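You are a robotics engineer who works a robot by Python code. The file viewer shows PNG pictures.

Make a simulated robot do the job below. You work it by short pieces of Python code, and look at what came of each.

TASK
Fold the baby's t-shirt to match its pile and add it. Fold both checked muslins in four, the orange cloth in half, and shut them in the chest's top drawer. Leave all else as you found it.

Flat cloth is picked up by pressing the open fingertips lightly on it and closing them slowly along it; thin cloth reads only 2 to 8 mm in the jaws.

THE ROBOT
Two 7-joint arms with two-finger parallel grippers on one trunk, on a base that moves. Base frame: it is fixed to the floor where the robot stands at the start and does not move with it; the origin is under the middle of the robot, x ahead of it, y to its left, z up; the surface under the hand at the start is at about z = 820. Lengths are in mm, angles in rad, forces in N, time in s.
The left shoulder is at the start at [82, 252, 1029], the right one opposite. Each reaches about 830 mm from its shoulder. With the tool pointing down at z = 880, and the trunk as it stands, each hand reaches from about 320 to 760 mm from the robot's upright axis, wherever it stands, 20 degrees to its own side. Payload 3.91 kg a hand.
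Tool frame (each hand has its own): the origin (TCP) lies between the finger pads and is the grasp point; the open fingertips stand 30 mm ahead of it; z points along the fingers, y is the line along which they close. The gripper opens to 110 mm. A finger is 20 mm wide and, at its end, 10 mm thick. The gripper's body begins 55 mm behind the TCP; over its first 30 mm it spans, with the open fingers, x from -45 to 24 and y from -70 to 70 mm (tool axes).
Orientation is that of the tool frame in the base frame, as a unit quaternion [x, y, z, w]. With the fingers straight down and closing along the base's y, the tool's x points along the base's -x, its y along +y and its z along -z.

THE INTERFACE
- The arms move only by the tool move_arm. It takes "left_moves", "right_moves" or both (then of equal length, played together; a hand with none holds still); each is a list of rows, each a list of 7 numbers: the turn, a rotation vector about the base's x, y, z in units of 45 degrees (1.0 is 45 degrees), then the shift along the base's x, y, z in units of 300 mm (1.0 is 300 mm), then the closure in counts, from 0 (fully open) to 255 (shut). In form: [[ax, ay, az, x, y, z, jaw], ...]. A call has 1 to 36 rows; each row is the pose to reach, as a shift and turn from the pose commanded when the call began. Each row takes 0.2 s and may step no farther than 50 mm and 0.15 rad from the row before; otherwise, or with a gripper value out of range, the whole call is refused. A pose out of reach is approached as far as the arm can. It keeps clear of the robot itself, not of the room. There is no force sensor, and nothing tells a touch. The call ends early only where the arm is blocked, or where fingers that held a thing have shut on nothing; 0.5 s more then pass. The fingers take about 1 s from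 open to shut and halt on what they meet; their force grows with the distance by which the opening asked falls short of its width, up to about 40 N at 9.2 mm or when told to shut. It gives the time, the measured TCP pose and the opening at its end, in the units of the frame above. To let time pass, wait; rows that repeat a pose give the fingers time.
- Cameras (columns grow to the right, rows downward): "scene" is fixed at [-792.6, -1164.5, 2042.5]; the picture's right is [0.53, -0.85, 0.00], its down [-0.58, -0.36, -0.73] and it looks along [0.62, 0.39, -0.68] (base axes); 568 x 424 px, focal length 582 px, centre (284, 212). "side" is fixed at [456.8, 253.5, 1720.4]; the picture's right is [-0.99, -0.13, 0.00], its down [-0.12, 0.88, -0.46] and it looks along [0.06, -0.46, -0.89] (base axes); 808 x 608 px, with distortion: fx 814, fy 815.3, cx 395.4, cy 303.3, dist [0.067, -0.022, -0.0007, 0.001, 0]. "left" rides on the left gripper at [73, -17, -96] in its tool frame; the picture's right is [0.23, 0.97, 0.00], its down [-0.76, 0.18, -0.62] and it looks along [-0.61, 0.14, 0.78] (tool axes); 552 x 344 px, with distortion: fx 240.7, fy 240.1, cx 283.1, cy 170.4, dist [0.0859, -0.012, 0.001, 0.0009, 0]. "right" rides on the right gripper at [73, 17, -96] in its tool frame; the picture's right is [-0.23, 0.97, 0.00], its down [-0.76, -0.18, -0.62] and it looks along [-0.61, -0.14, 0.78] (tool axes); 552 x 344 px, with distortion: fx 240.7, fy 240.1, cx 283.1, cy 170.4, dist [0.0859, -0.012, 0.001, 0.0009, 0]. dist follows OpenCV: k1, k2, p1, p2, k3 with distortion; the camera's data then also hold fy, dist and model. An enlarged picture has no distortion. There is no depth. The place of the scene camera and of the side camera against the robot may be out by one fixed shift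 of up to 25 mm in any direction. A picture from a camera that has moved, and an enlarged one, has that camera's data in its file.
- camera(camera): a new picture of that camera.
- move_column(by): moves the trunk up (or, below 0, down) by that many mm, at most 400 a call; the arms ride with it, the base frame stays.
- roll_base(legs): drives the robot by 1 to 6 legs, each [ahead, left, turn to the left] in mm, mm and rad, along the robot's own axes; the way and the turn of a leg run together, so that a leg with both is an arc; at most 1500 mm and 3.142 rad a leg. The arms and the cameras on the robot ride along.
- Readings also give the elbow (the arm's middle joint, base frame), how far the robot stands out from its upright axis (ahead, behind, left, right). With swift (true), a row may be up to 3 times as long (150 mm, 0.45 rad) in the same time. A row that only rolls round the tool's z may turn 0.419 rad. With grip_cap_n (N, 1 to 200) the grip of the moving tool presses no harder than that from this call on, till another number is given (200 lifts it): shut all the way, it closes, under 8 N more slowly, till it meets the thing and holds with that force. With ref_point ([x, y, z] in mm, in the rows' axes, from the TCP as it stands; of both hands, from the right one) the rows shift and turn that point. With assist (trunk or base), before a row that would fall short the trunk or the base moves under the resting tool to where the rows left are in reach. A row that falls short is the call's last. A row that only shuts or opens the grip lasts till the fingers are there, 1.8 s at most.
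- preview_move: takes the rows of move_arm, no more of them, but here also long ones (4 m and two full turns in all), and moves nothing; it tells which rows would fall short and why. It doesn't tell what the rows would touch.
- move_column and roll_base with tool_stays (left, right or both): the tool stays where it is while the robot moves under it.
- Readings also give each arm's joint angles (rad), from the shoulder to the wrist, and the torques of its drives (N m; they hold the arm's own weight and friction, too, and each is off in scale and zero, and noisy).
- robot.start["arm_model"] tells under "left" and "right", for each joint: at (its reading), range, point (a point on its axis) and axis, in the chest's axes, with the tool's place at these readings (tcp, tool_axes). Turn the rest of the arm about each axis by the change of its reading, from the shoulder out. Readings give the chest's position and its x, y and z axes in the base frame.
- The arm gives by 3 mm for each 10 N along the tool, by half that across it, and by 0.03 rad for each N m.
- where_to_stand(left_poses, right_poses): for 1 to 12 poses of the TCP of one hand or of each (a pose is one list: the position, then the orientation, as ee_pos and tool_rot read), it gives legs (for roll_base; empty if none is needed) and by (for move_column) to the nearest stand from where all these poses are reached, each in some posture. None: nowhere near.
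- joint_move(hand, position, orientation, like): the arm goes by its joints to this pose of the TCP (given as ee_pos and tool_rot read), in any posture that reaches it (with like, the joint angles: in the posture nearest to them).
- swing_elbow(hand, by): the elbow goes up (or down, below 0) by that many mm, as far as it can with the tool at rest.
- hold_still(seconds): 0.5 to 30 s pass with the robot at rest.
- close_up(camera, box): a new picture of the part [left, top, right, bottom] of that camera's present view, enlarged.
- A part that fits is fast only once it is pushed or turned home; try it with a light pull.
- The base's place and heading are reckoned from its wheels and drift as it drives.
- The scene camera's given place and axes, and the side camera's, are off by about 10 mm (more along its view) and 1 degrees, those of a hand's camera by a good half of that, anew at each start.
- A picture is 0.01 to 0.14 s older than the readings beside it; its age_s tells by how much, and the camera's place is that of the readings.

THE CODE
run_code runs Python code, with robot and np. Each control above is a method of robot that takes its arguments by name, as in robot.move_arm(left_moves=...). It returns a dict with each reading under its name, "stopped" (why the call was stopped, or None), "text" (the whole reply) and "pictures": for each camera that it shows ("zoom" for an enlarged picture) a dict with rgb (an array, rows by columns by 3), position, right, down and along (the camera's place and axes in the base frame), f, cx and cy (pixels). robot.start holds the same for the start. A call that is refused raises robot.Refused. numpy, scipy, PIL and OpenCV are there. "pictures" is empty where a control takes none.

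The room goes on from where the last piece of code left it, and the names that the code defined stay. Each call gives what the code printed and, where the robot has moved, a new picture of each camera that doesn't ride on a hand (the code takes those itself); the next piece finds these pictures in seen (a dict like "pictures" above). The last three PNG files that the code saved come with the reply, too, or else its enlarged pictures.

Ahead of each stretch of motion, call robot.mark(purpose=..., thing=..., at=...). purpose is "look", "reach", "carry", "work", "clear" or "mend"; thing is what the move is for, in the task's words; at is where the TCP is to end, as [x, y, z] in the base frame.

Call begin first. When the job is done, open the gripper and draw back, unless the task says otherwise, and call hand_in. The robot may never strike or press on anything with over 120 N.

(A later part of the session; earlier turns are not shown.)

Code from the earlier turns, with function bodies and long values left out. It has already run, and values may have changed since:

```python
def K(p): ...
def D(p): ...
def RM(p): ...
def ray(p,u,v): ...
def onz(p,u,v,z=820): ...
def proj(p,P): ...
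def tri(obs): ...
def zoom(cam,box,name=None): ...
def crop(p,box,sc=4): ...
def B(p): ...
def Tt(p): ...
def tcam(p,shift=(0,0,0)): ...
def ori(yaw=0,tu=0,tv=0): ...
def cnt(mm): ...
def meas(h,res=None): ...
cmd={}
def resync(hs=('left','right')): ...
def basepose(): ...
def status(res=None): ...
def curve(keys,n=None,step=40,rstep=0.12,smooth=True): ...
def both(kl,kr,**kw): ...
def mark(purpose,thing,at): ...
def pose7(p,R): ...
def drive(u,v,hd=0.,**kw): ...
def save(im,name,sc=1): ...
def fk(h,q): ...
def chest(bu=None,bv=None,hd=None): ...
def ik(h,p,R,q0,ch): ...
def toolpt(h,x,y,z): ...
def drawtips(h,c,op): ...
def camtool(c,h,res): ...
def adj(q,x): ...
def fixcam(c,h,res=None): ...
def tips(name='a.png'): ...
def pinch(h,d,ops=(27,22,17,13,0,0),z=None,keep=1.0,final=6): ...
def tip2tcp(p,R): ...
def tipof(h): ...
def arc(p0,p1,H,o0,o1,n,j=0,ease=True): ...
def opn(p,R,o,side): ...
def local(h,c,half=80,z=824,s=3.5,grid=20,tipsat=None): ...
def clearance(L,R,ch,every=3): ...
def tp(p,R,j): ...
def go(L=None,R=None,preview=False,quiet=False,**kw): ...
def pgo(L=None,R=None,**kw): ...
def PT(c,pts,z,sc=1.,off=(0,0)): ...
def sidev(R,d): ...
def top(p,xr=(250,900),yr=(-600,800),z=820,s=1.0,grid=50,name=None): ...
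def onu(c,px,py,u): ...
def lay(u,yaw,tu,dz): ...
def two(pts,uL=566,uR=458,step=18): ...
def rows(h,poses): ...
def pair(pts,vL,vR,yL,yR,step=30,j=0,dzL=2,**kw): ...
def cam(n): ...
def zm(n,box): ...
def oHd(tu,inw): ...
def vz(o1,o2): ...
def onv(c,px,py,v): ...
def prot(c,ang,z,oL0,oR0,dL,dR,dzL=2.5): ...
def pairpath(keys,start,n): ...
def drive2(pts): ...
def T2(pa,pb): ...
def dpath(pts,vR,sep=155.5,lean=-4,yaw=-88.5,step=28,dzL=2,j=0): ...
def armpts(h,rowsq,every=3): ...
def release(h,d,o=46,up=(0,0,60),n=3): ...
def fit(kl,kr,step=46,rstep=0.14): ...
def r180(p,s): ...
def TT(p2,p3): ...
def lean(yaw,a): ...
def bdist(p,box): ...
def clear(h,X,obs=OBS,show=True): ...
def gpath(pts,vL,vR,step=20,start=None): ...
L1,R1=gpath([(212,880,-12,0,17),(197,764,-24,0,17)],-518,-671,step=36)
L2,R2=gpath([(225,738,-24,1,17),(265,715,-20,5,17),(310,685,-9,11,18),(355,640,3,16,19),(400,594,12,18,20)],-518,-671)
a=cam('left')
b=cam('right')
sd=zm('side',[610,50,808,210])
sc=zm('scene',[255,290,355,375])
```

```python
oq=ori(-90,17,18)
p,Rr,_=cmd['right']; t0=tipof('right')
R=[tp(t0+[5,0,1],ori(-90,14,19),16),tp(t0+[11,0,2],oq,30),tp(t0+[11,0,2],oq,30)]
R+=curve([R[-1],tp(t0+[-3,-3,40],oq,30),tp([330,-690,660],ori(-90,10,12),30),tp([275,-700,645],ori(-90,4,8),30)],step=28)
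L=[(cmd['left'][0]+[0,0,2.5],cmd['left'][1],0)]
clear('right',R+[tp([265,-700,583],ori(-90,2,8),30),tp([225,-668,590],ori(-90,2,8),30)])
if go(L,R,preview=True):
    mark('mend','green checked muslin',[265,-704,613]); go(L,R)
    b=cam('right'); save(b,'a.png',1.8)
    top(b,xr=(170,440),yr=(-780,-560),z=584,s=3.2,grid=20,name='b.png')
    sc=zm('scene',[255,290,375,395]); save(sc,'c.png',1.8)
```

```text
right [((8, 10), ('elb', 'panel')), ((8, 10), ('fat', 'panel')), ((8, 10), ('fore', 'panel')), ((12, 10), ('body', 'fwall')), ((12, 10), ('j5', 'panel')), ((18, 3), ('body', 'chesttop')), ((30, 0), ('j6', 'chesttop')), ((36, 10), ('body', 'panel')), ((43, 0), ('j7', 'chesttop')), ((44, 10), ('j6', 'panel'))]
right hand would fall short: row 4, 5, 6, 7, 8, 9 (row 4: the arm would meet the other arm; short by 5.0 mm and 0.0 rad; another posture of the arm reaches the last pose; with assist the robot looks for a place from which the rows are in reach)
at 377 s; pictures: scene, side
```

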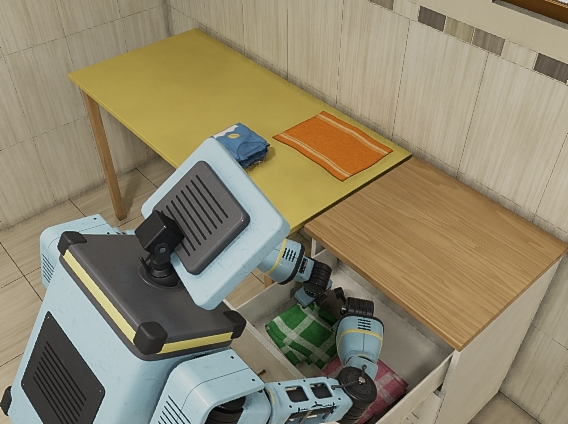

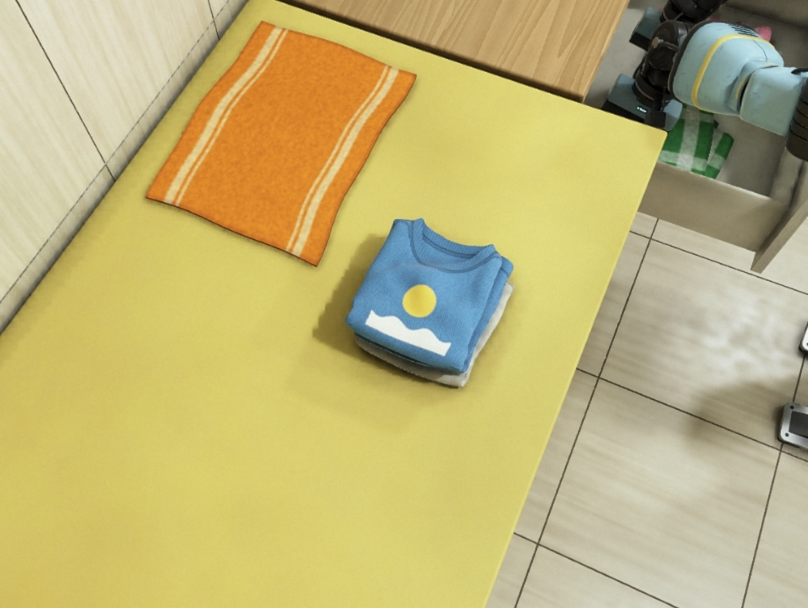

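```python
R=[tp(t0+[5,0,1],ori(-90,14,19),16),tp(t0+[11,0,2],oq,30),tp(t0+[11,0,2],oq,30)]
R+=curve([R[-1],tp(t0+[0,-26,36],oq,30),tp([335,-712,652],ori(-90,6,14),30),tp([278,-708,645],ori(-90,-6,8),30)],step=28)
clear('right',R+[tp([265,-700,583],ori(-90,-4,6),30),tp([245,-680,650],ori(-90,-8,6),30),tp([228,-668,592],ori(-90,-14,6),30)])
if go(L,R+[tp([265,-700,583],ori(-90,-4,6),30),tp([245,-680,650],ori(-90,-8,6),30),tp([228,-668,592],ori(-90,-14,6),30)],preview=True):
    mark('mend','green checked muslin',[265,-704,613]); go(L,R)
    b=cam('right'); save(b,'a.png',1.8)
    top(b,xr=(170,440),yr=(-780,-560),z=584,s=3.2,grid=20,name='b.png')
    sc=zm('scene',[255,290,375,395]); save(sc,'c.png',1.8)
```

```text
right [((14, 11), ('elb', 'panel')), ((19, 3), ('body', 'chesttop')), ((30, 0), ('j6', 'chesttop')), ((35, 9), ('j5', 'panel')), ((40, 11), ('body', 'fwall')), ((41, 3), ('j7', 'chesttop')), ((42, 9), ('fore', 'panel'))]
every row is in reach
left pos [ 395.7 -527.7  627.8] err [ 0.8 -0.5  1.4] rerr 0.005 z [ 0.2   0.31 -0.93] x [-0.03  0.95  0.31] open 3.2 q [ 1.93 -0.11 -2.08  0.74  1.39 -1.21 -0.56] elb [ 156. -399.  945.]
right pos [ 280.9 -713.   674.8] err [-0.2 -0.8  0.3] rerr 0.001 z [-0.11  0.14 -0.98] x [0.01 0.99 0.14] open 30.0 q [ 1.73  0.52 -1.47  1.54 -1.77  1.38 -0.58] elb [ 118. -982.  912.]
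t 379.4 base [-244. -590.] 0.0 chest z 1046.6 stopped None
at 379 s; pictures: scene, side, a.png, b.png, c.png
```

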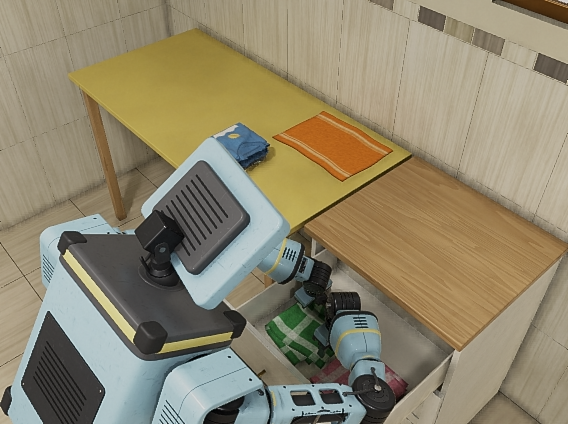

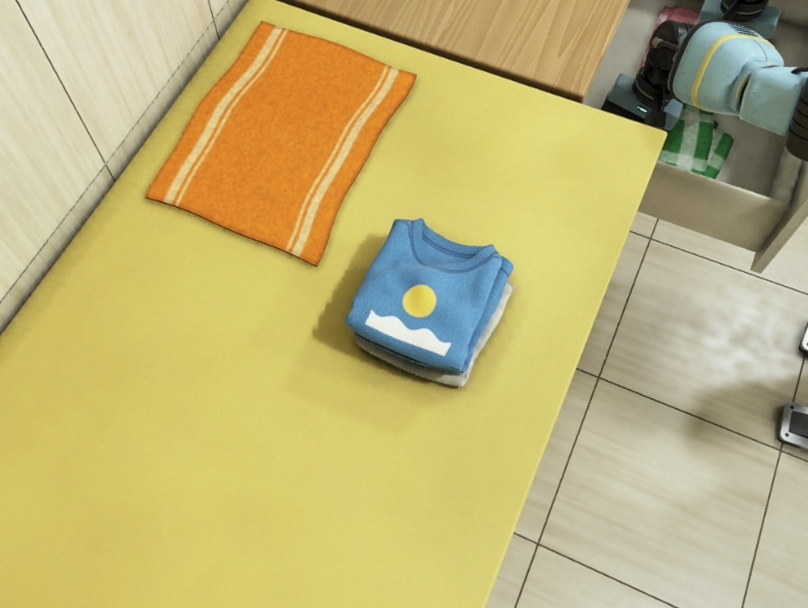

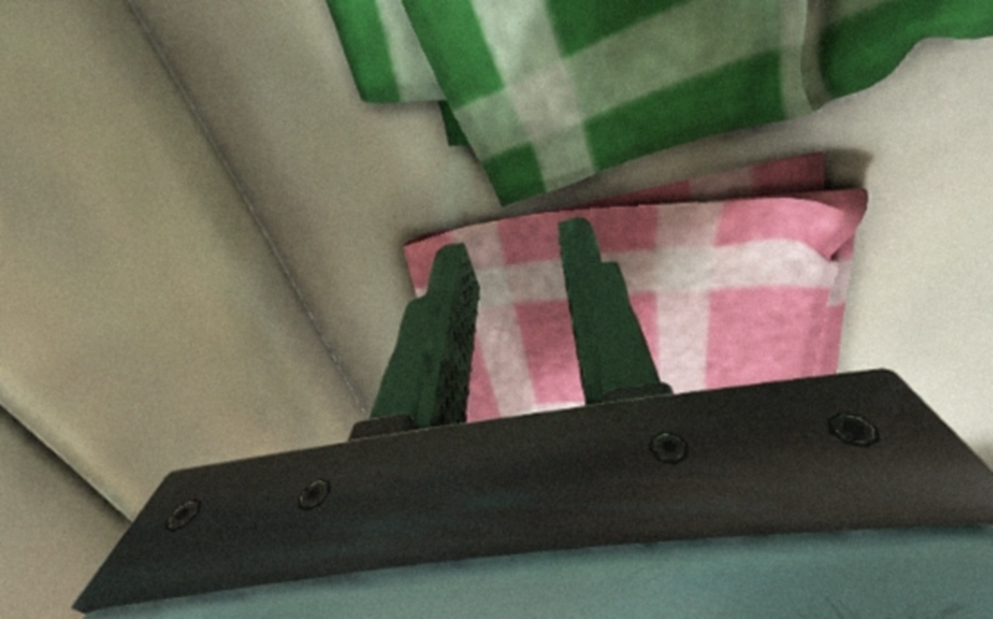

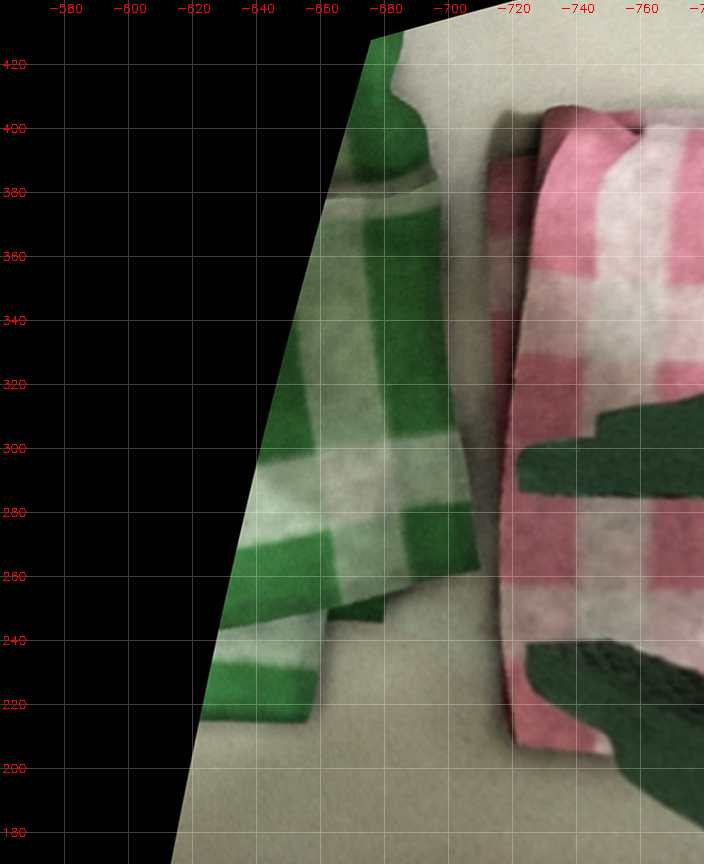

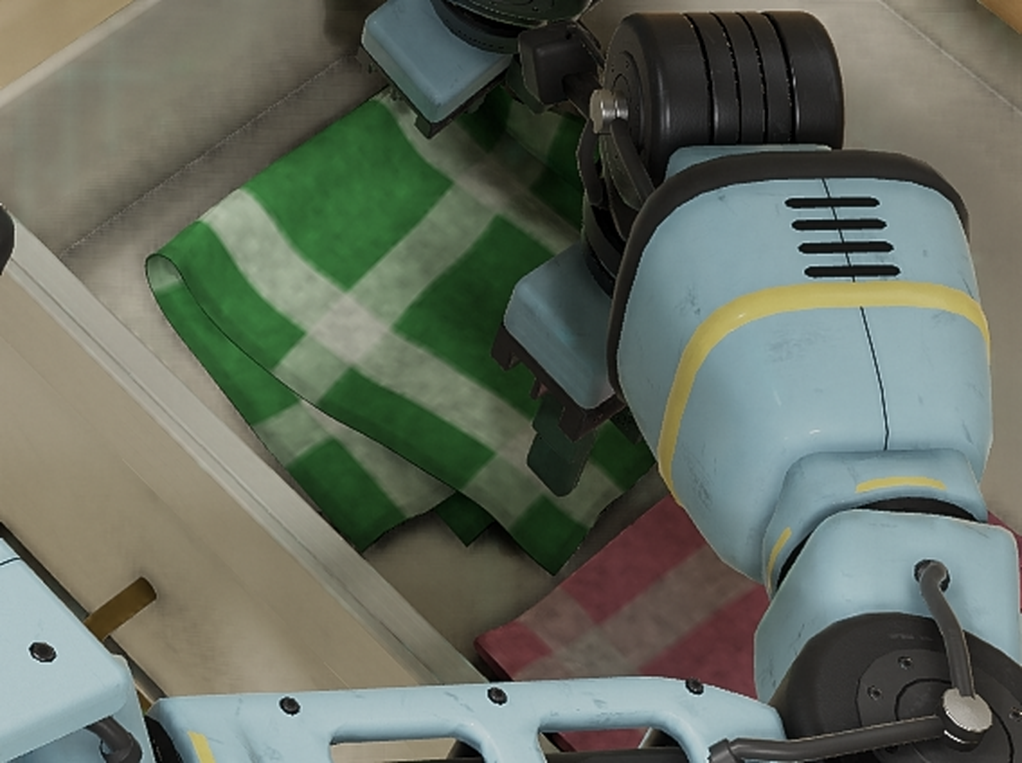

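```python
oB=ori(-86,0,5)
R=curve([cmd['right'],tp([277,-697,605],oB,30),tp([277,-696,580],oB,30)],step=18)
clear('right',R)
if go(None,R,preview=True):
    mark('mend','green checked muslin',R[-1][0]); go(None,R)
    save(zm('right',[170,40,420,230]),'a.png',2)
```

```text
right [((21, 3), ('elb', 'panel')), ((38, 3), ('j5', 'panel')), ((42, 3), ('fore', 'panel'))]
every row is in reach
left pos [ 395.7 -527.7  627.8] err [ 0.8 -0.5  1.4] rerr 0.005 z [ 0.2   0.31 -0.93] x [-0.03  0.95  0.31] open 3.2 q [ 1.93 -0.11 -2.08  0.74  1.39 -1.21 -0.56] elb [ 156. -399.  945.]
right pos [ 277.1 -699.4  609.1] err [ 0.1 -0.8 -0.8] rerr 0.003 z [-0.    0.09 -1.  ] x [-0.07  0.99  0.09] open 30.0 q [ 1.65  0.46 -1.55  1.48 -1.97  1.25 -0.58] elb [ 113. -963.  884.]
t 380.6 base [-244. -590.] 0.0 chest z 1046.6 stopped None
at 381 s; pictures: scene, side, a.png
```

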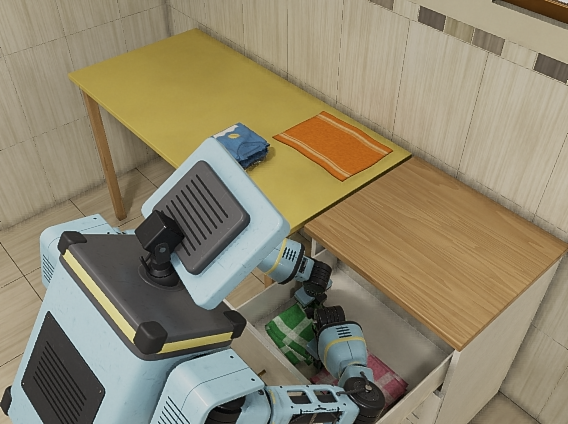

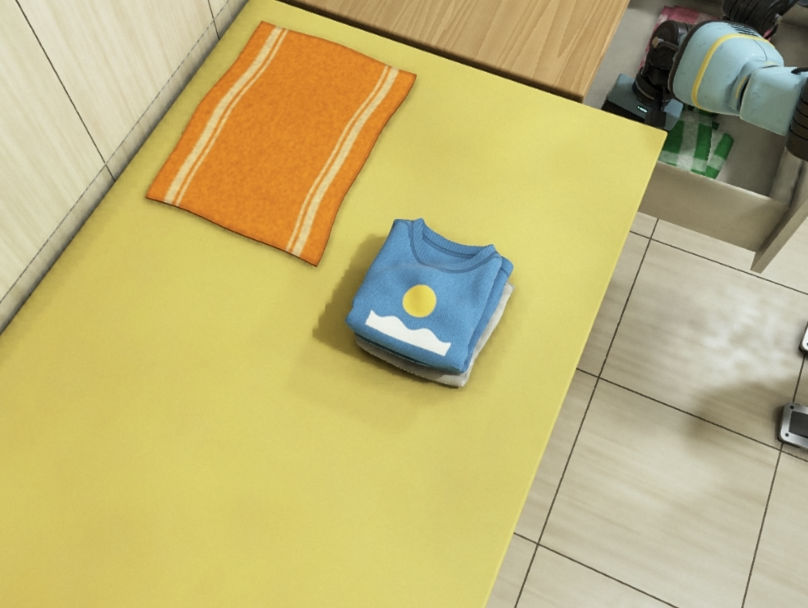

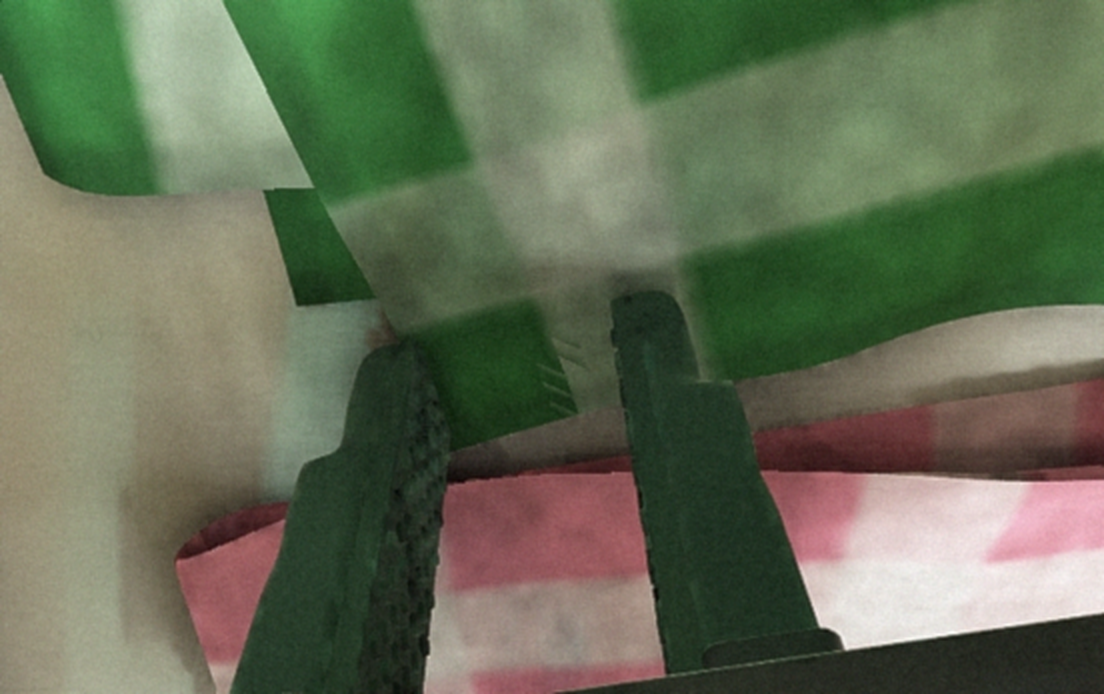

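```python
R=[tp([277,-697,575.5],oB,30)]
go(None,R)
e=(meas('right')[0]-cmd['right'][0])[2]; print(e)
if e>1.2:
    R=pinch('right',[-1,0],ops=(24,18,13,0,0),keep=0.5); go(None,R)
save(zm('right',[170,40,420,230]),'a.png',2)
```

```text
left pos [ 395.3 -527.5  628. ] err [ 0.5 -0.3  1.6] rerr 0.006 z [ 0.2   0.31 -0.93] x [-0.03  0.95  0.31] open 3.2 q [ 1.93 -0.11 -2.08  0.74  1.39 -1.21 -0.56] elb [ 156. -399.  945.]
right pos [ 277.4 -699.5  608.5] err [0.4 0.1 3.1] rerr 0.004 z [ 0.    0.09 -1.  ] x [-0.07  0.99  0.09] open 30.0 q [ 1.65  0.46 -1.55  1.48 -1.97  1.25 -0.58] elb [ 113. -963.  884.]
t 381.1 base [-244. -590.] 0.0 chest z 1046.7 stopped None
3.1141590572476616
left pos [ 395.5 -527.7  627.8] err [ 0.6 -0.5  1.4] rerr 0.005 z [ 0.2   0.31 -0.93] x [-0.03  0.95  0.31] open 3.2 q [ 1.93 -0.11 -2.08  0.74  1.39 -1.21 -0.56] elb [ 156. -399.  945.]
right pos [ 271.9 -699.3  608.7] err [0.9 0.3 3.3] rerr 0.006 z [ 0.01  0.09 -1.  ] x [-0.07  0.99  0.09] open 2.0 q [ 1.65  0.47 -1.56  1.51 -1.99  1.25 -0.56] elb [ 111. -966.  883.]
t 382.3 base [-244. -590.] 0.0 chest z 1046.6 stopped None
at 382 s; pictures: scene, side, a.png
```

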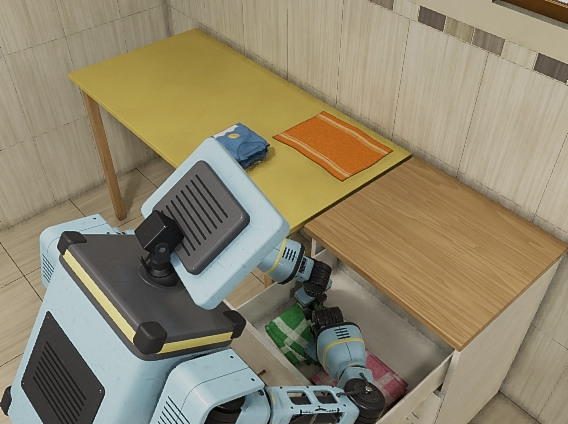

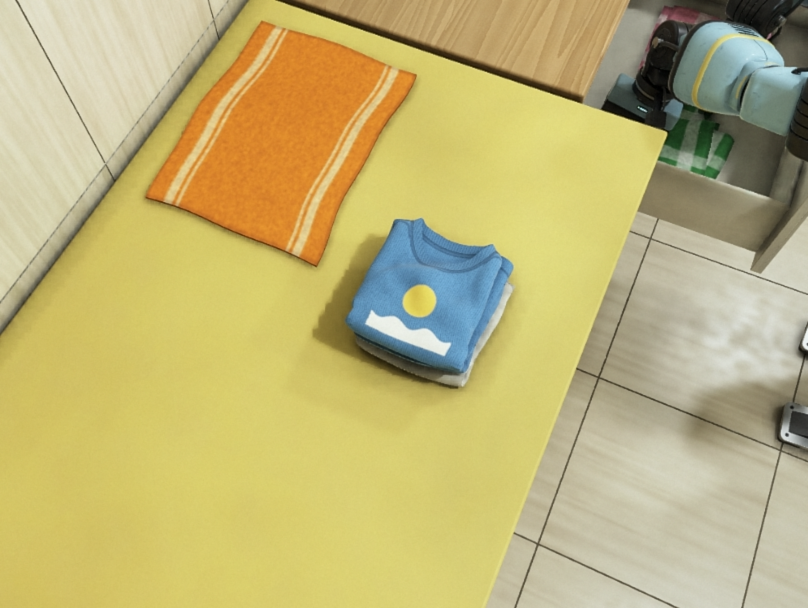

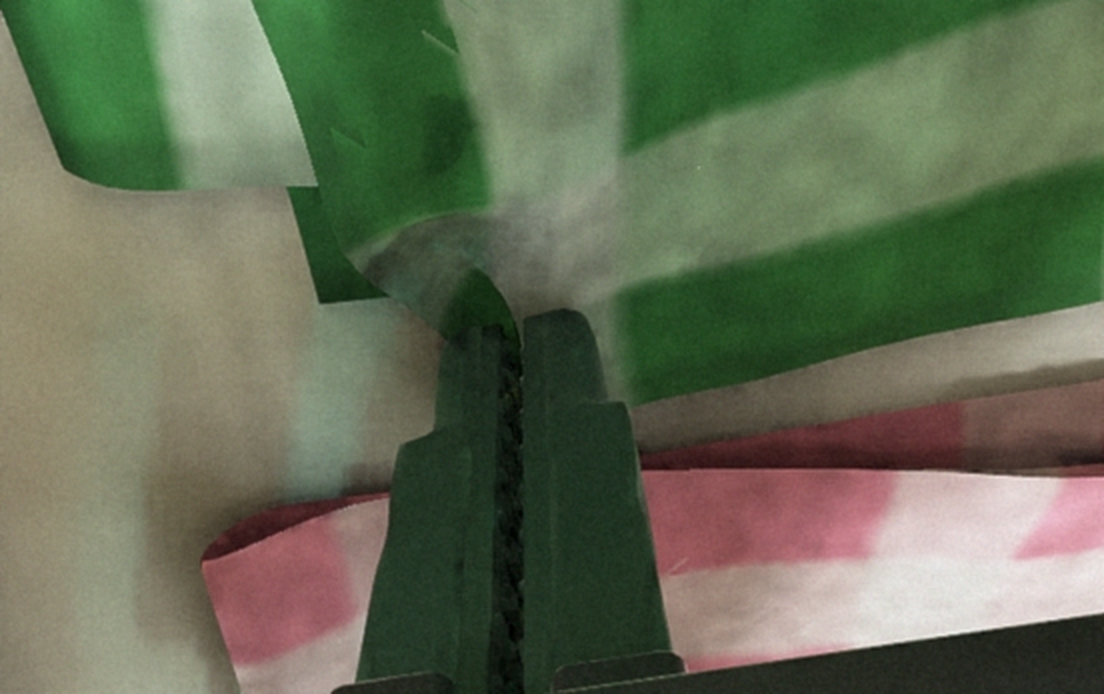

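```python
R=curve([cmd['right'],tp([277,-690,615],ori(-88,-2,5),0),tp([278,-660,640],ori(-92,-4,5),0),tp([264,-648,622],ori(-96,-5,5),0),tp([252,-664,590],ori(-96,-4,5),0)],step=14)
clear('right',R)
if go(None,R,preview=True):
    mark('mend','green checked muslin',R[-1][0]); go(None,R)
    b=cam('right'); save(b,'a.png',1.8)
    sc=zm('scene',[255,290,355,375]); save(sc,'c.png',1.8)
    top(sc,xr=(150,470),yr=(-760,-440),z=586,s=2.4,grid=20,name='b.png')
```

```text
right [((17, 10), ('elb', 'panel')), ((38, 10), ('j5', 'panel')), ((41, 10), ('fore', 'panel')), ((44, 10), ('body', 'fwall'))]
right hand would fall short: row 5, 6, 7, 8, 9 (row 5: the arm would meet the other arm; short by 13.0 mm and 0.017 rad; another posture of the arm reaches the last pose; with assist the robot looks for a place from which the rows are in reach)
at 382 s; pictures: scene, side
```

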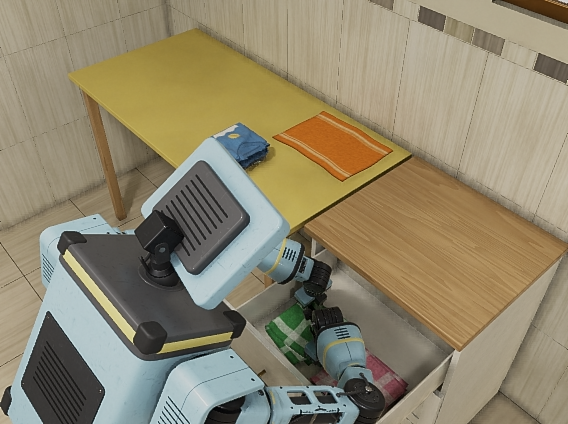

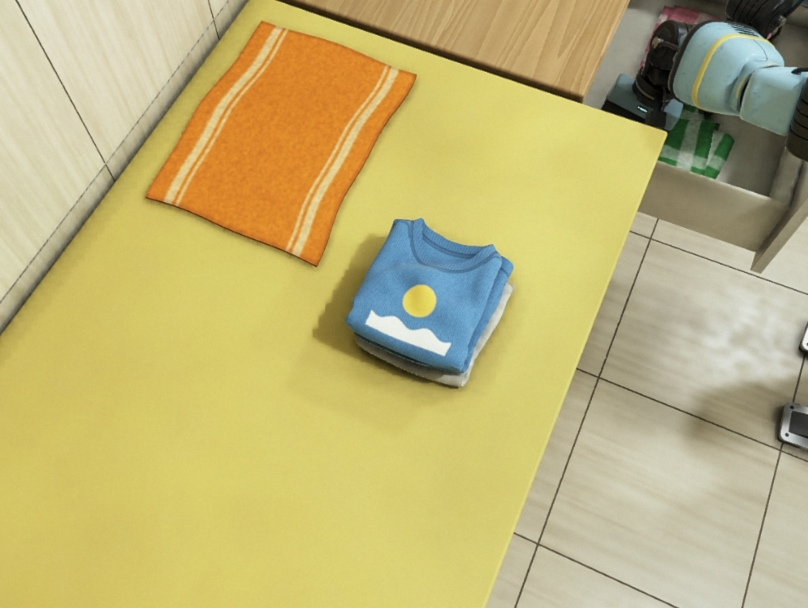

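```python
R=curve([cmd['right'],tp([274,-691,612],ori(-86,0,10),0),tp([272,-664,634],ori(-88,0,18),0),tp([261,-652,618],ori(-90,-1,18),0),tp([252,-664,591],ori(-92,-3,11),0)],step=14)
clear('right',R)
if go(None,R,preview=True):
    mark('mend','green checked muslin',R[-1][0]); go(None,R)
    b=cam('right'); save(b,'a.png',1.8)
    sc=zm('scene',[255,290,355,375]); save(sc,'c.png',1.8)
    top(sc,xr=(150,470),yr=(-760,-440),z=586,s=2.4,grid=20,name='b.png')
```

```text
right [((13, 8), ('elb', 'panel')), ((30, 8), ('j5', 'panel')), ((34, 8), ('fore', 'panel')), ((41, 8), ('fat', 'panel')), ((45, 8), ('body', 'fwall'))]
every row is in reach
left pos [ 395.7 -527.7  627.8] err [ 0.8 -0.5  1.4] rerr 0.005 z [ 0.2   0.31 -0.93] x [-0.03  0.95  0.31] open 3.2 q [ 1.93 -0.1  -2.08  0.75  1.39 -1.21 -0.55] elb [ 157. -399.  945.]
right pos [ 253.7 -671.   620.6] err [ 0.1 -1.3  0.2] rerr 0.004 z [-0.05  0.19 -0.98] x [0.04 0.98 0.19] open 2.0 q [ 1.63  0.47 -1.52  1.56 -1.91  1.23 -0.45] elb [ 110. -965.  879.]
t 384.5 base [-244. -590.] 0.0 chest z 1045.4 stopped None
at 385 s; pictures: scene, side, a.png, c.png, b.png
```

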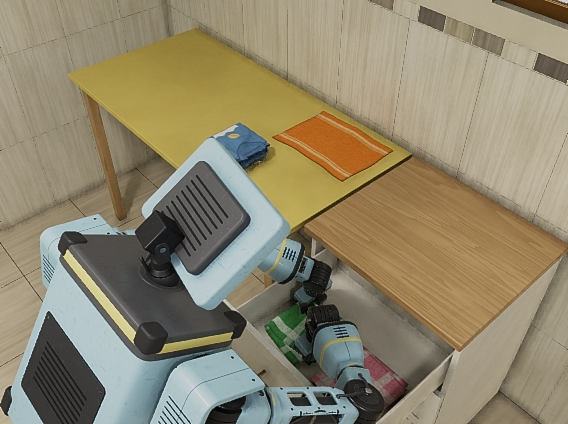

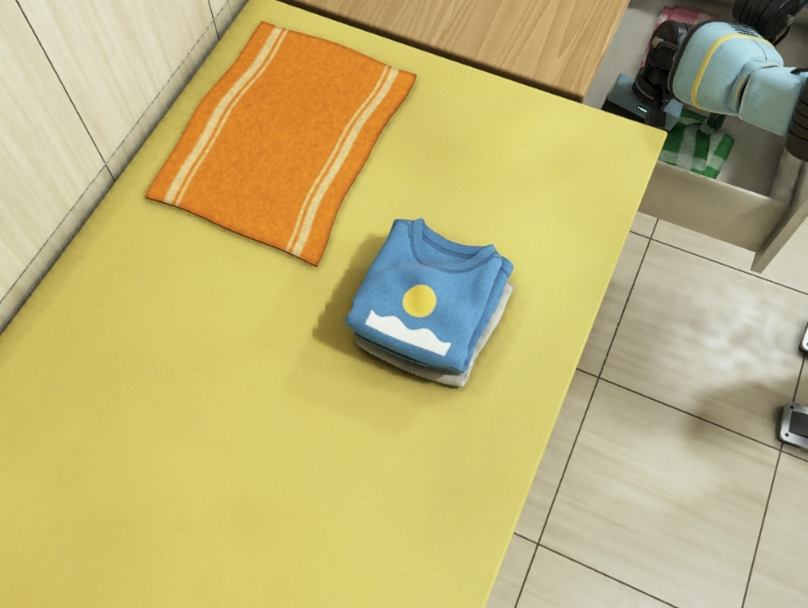

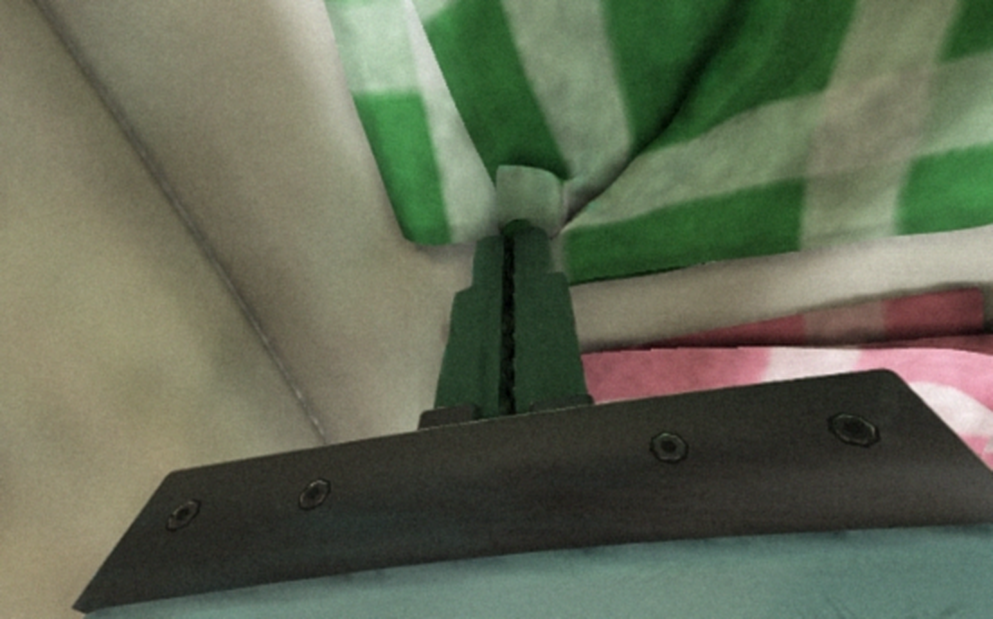

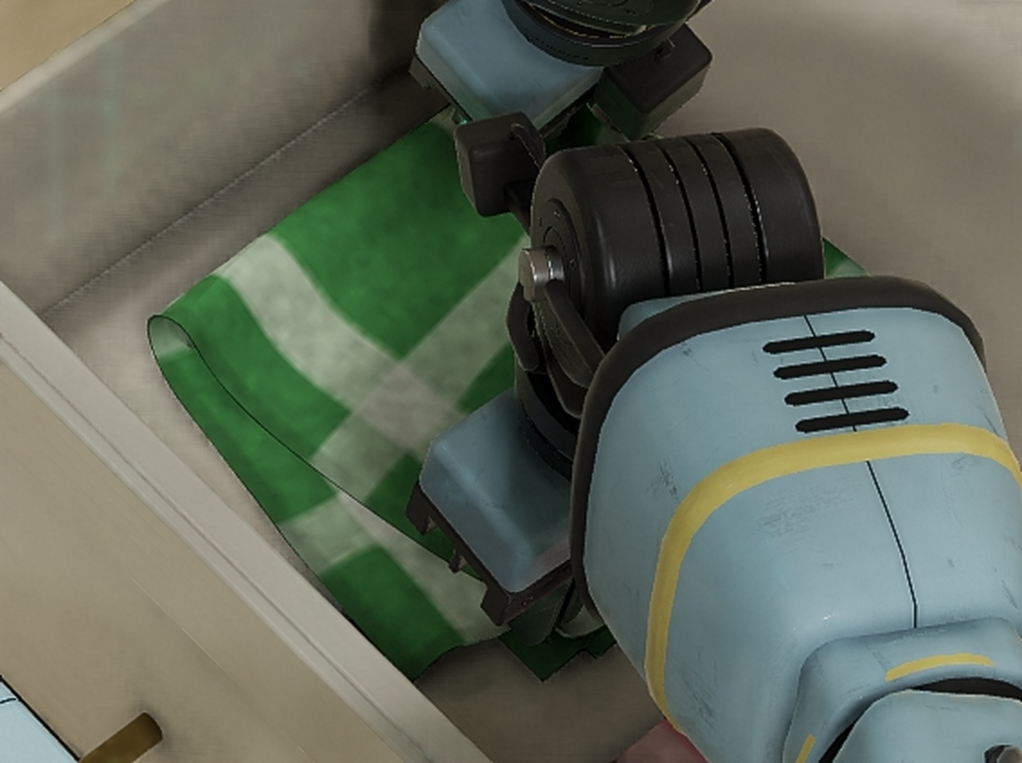

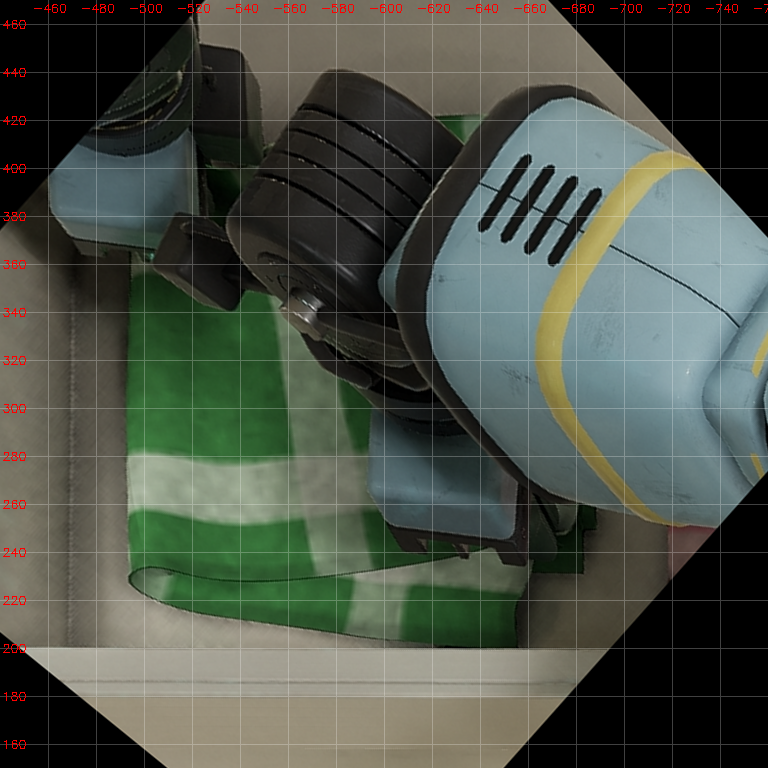

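```python
R=release('right',[1,0,0],o=30,up=(0,0,0))[:4]
t0=R[-1][0]+R[-1][1].apply([0,0,30])
R+=curve([R[-1],tp(t0+[2,-6,35],ori(-92,-3,11),30),tp([250,-740,690],ori(-90,-2,10),30),tp([255,-800,720],ori(-90,0,10),30)],n=7)
t1=tipof('left')
L=[tp(t1+[5,0,1],ori(-90,15,18),16),tp(t1+[12,0,4],ori(-90,18,18),32),tp(t1+[18,0,7],ori(-90,20,18),44),tp(t1+[18,0,7],ori(-90,20,18),44)]
L+=curve([L[-1],tp(t1+[2,-3,40],ori(-90,20,17),44),tp([345,-540,690],ori(-80,10,8),36),tp([300,-560,725],ori(-55,4,0),30)],n=7)
clear('left',L);clear('right',R)
if go(L,R,preview=True):
    mark('clear','green checked muslin',L[-1][0]); go(L,R)
    a=cam('left');b=cam('right')
    save(np.concatenate([a['rgb'],b['rgb']],1),'a.png',1.4)
    sc=zm('scene',[255,285,365,380]); save(sc,'c.png',1.8)
    top(a,xr=(170,490),yr=(-760,-440),z=586,s=2.4,grid=20,name='b.png')
```

```text
left [((14, 0), ('cam', 'lwall')), ((23, 4), ('body', 'chesttop')), ((33, 0), ('j6', 'chesttop')), ((37, 0), ('fat', 'table')), ((39, 0), ('fore', 'table')), ((42, 3), ('j7', 'chesttop'))]
right [((14, 3), ('elb', 'panel')), ((26, 1), ('j5', 'panel')), ((27, 1), ('fore', 'panel')), ((31, 1), ('body', 'fwall')), ((32, 1), ('fat', 'panel'))]
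every row is in reach
left pos [ 299.2 -560.1  755.3] err [ 1.3 -0.1  0.4] rerr 0.004 z [ 0.07  0.   -1.  ] x [-0.57  0.82 -0.04] open 30.2 q [ 2.22  0.22 -1.92  1.52  1.58 -1.22  0.34] elb [ 172. -291. 1043.]
right pos [ 254.8 -806.1  749.8] err [-0.2 -0.9  0.3] rerr 0.006 z [ 0.    0.18 -0.98] x [-0.    0.98  0.18] open 30.5 q [ 1.81  0.88 -1.41  1.89 -1.72  1.38 -0.59] elb [   62. -1081.   957.]
t 387.5 base [-244. -590.] 0.0 chest z 1045.1 stopped None
at 388 s; pictures: scene, side, a.png, c.png, b.png
```

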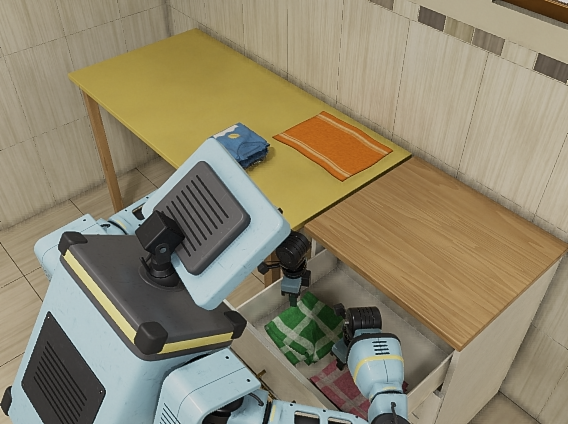

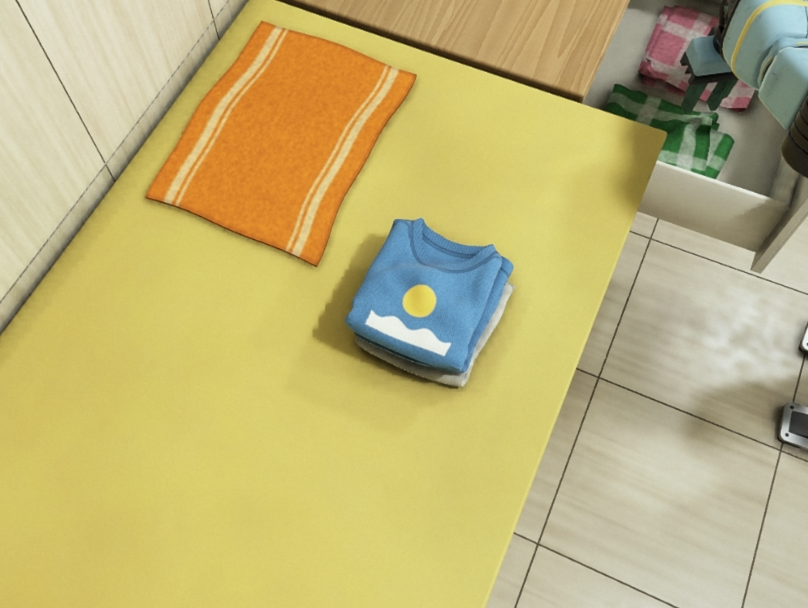

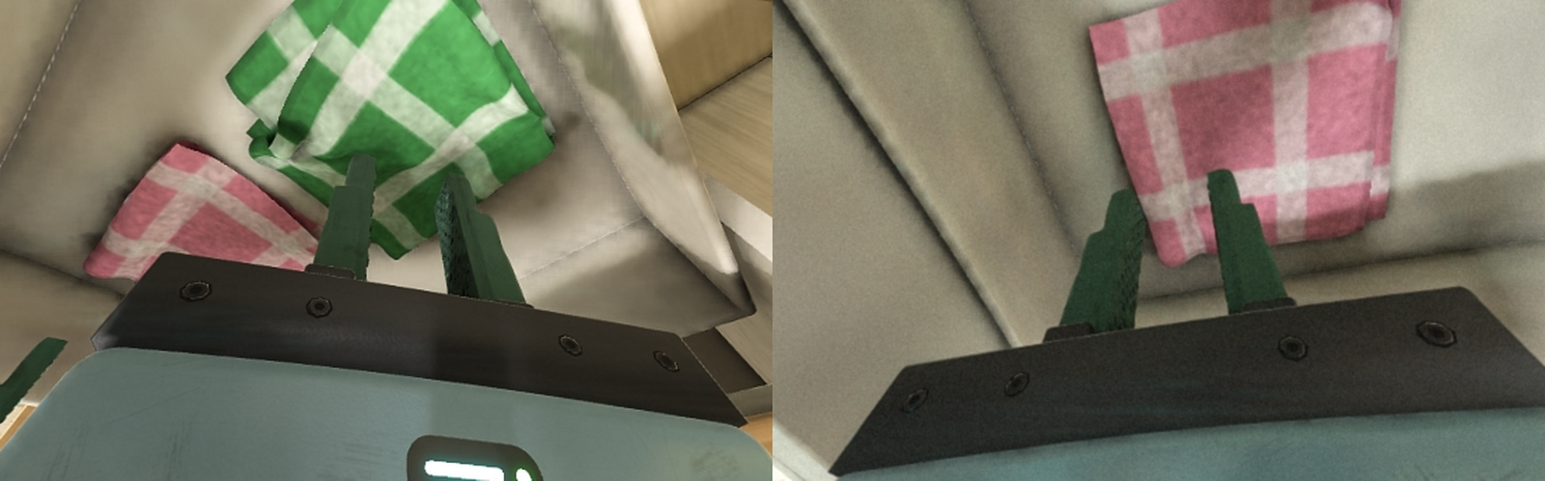

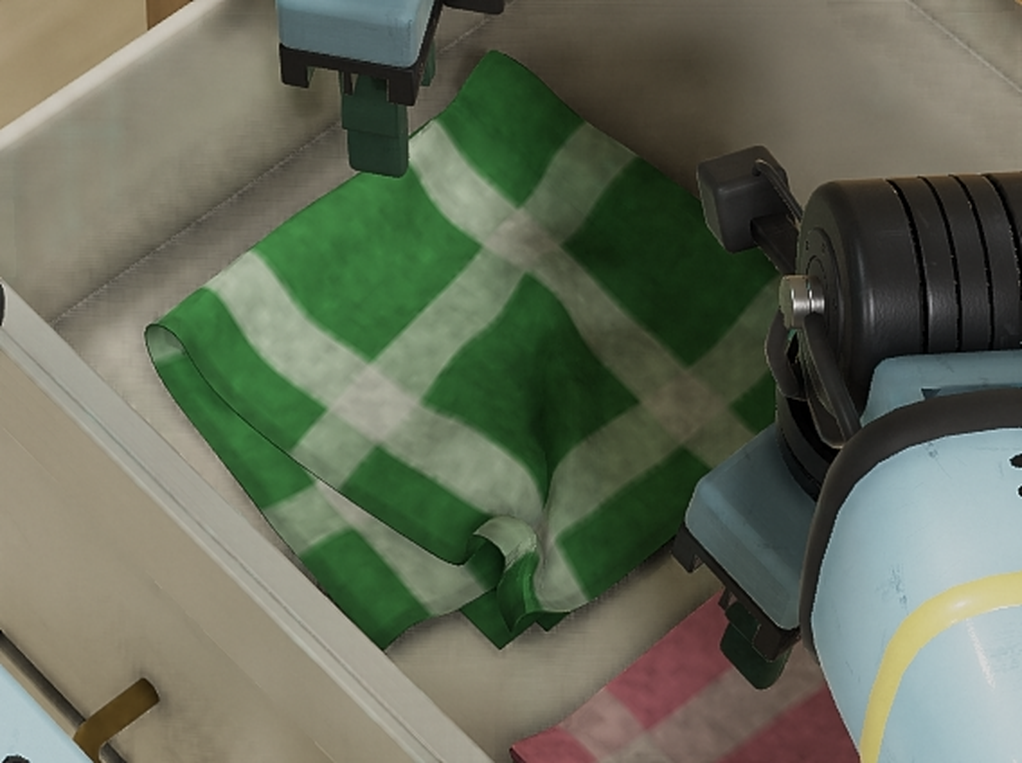

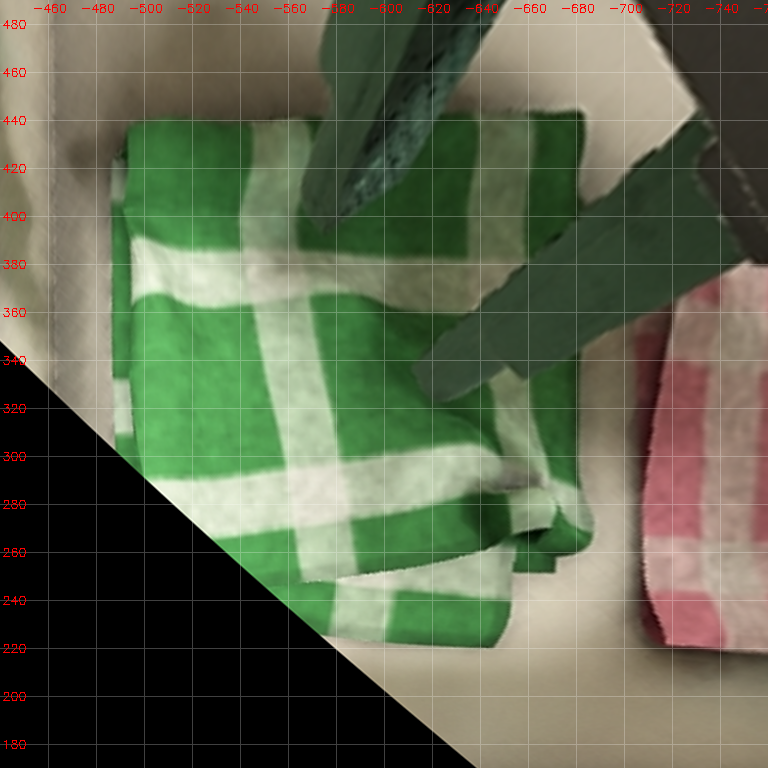

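```python
z1=zm('left',[150,30,260,140]); save(z1,'a.png',2)
z2=zm('scene',[285,340,335,375]); save(z2,'b.png',2)
z3=zm('side',[680,95,750,150]); save(z3,'c.png')
```

```text
at 388 s; pictures: a.png, b.png, c.png
```

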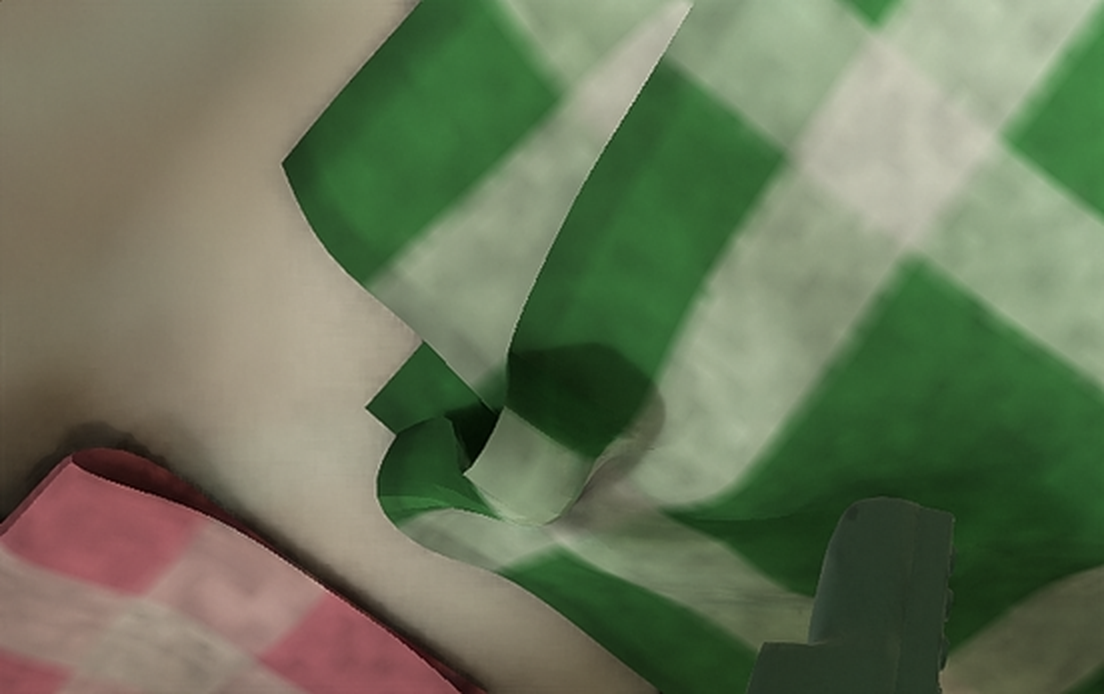

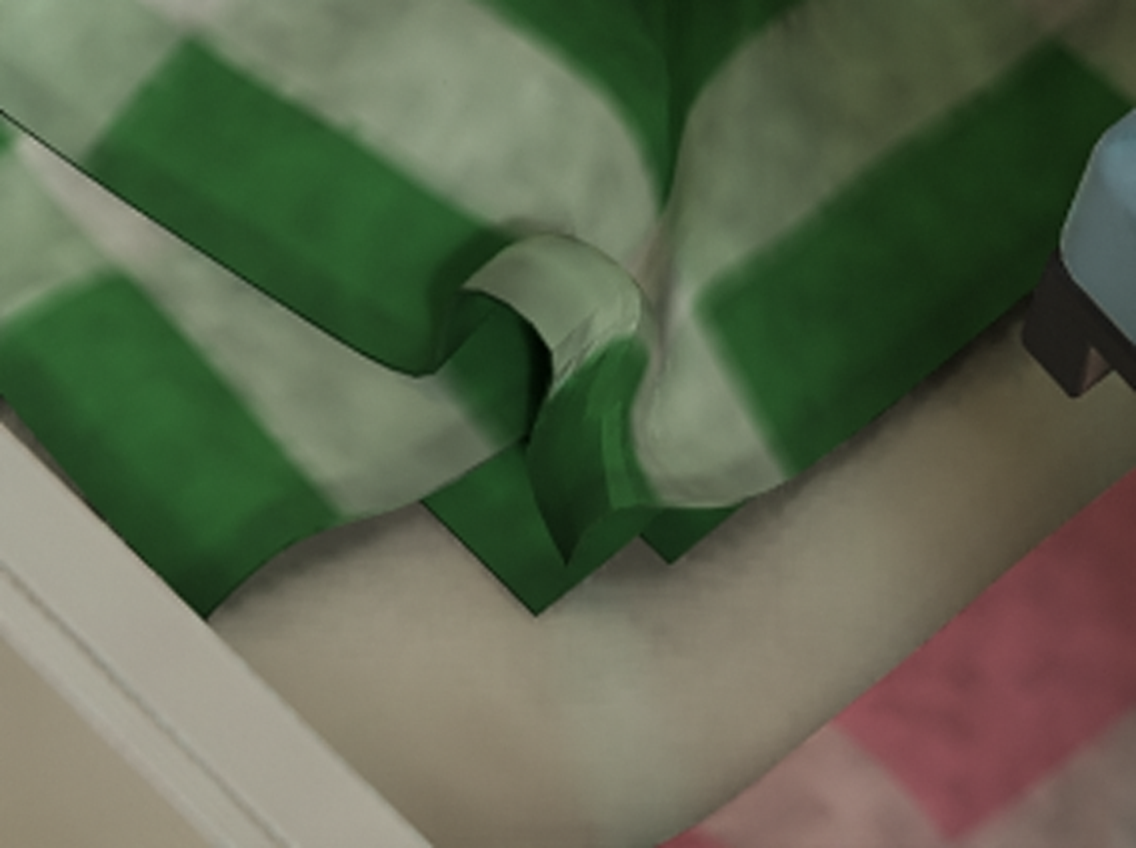

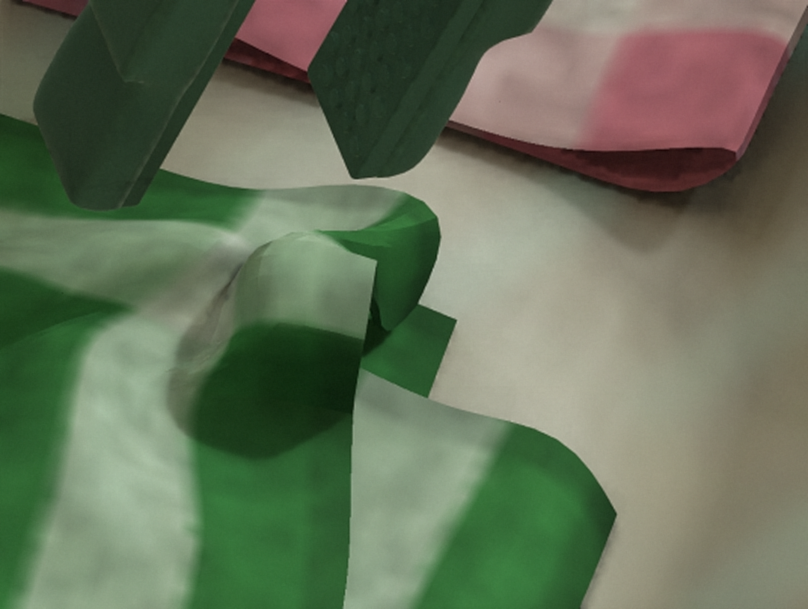

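```python
oD=ori(-90,-2,-6)
kr=[cmd['right'],tp([240,-700,680],ori(-90,-2,2),26),tp([230,-645,625],oD,25)]
kl=[cmd['left'],tp([270,-520,860],ori(-65,4,0),30),tp([250,-420,950],ori(-80,6,0),30)]
L,R=fit(kl,kr,step=36)
clear('left',L);clear('right',R+[tp([228,-639,577],oD,25)])
if go(L,R+[tp([228,-639,577],oD,25)],preview=True):
    mark('mend','green checked muslin',[228,-636,606]); go(L,R)
    b=cam('right'); save(b,'a.png',1.8)
    top(b,xr=(170,330),yr=(-720,-560),z=581,s=5,grid=20,name='b.png')
```

```text
left []
right [((19, 8), ('elb', 'panel')), ((21, 8), ('body', 'fwall')), ((29, 8), ('fat', 'panel')), ((31, 8), ('fore', 'panel')), ((36, 8), ('j5', 'panel'))]
every row is in reach
left pos [ 247.2 -420.1  980.9] err [ 0.3 -0.1  1.1] rerr 0.004 z [ 0.1  -0.   -0.99] x [-0.17  0.98 -0.02] open 30.2 q [ 2.6   0.7  -1.7   1.92  1.84 -1.57 -0.2 ] elb [  89. -145. 1147.]
right pos [ 230.6 -642.6  654.8] err [-0.4 -0.8 -0. ] rerr 0.002 z [-0.03 -0.1  -0.99] x [-0.    0.99 -0.1 ] open 24.5 q [ 1.74  0.3  -1.61  1.59 -1.97  1.53 -0.24] elb [ 140. -910.  901.]
t 390.1 base [-244. -590.] 0.0 chest z 1045.5 stopped None
at 390 s; pictures: scene, side, a.png, b.png
```

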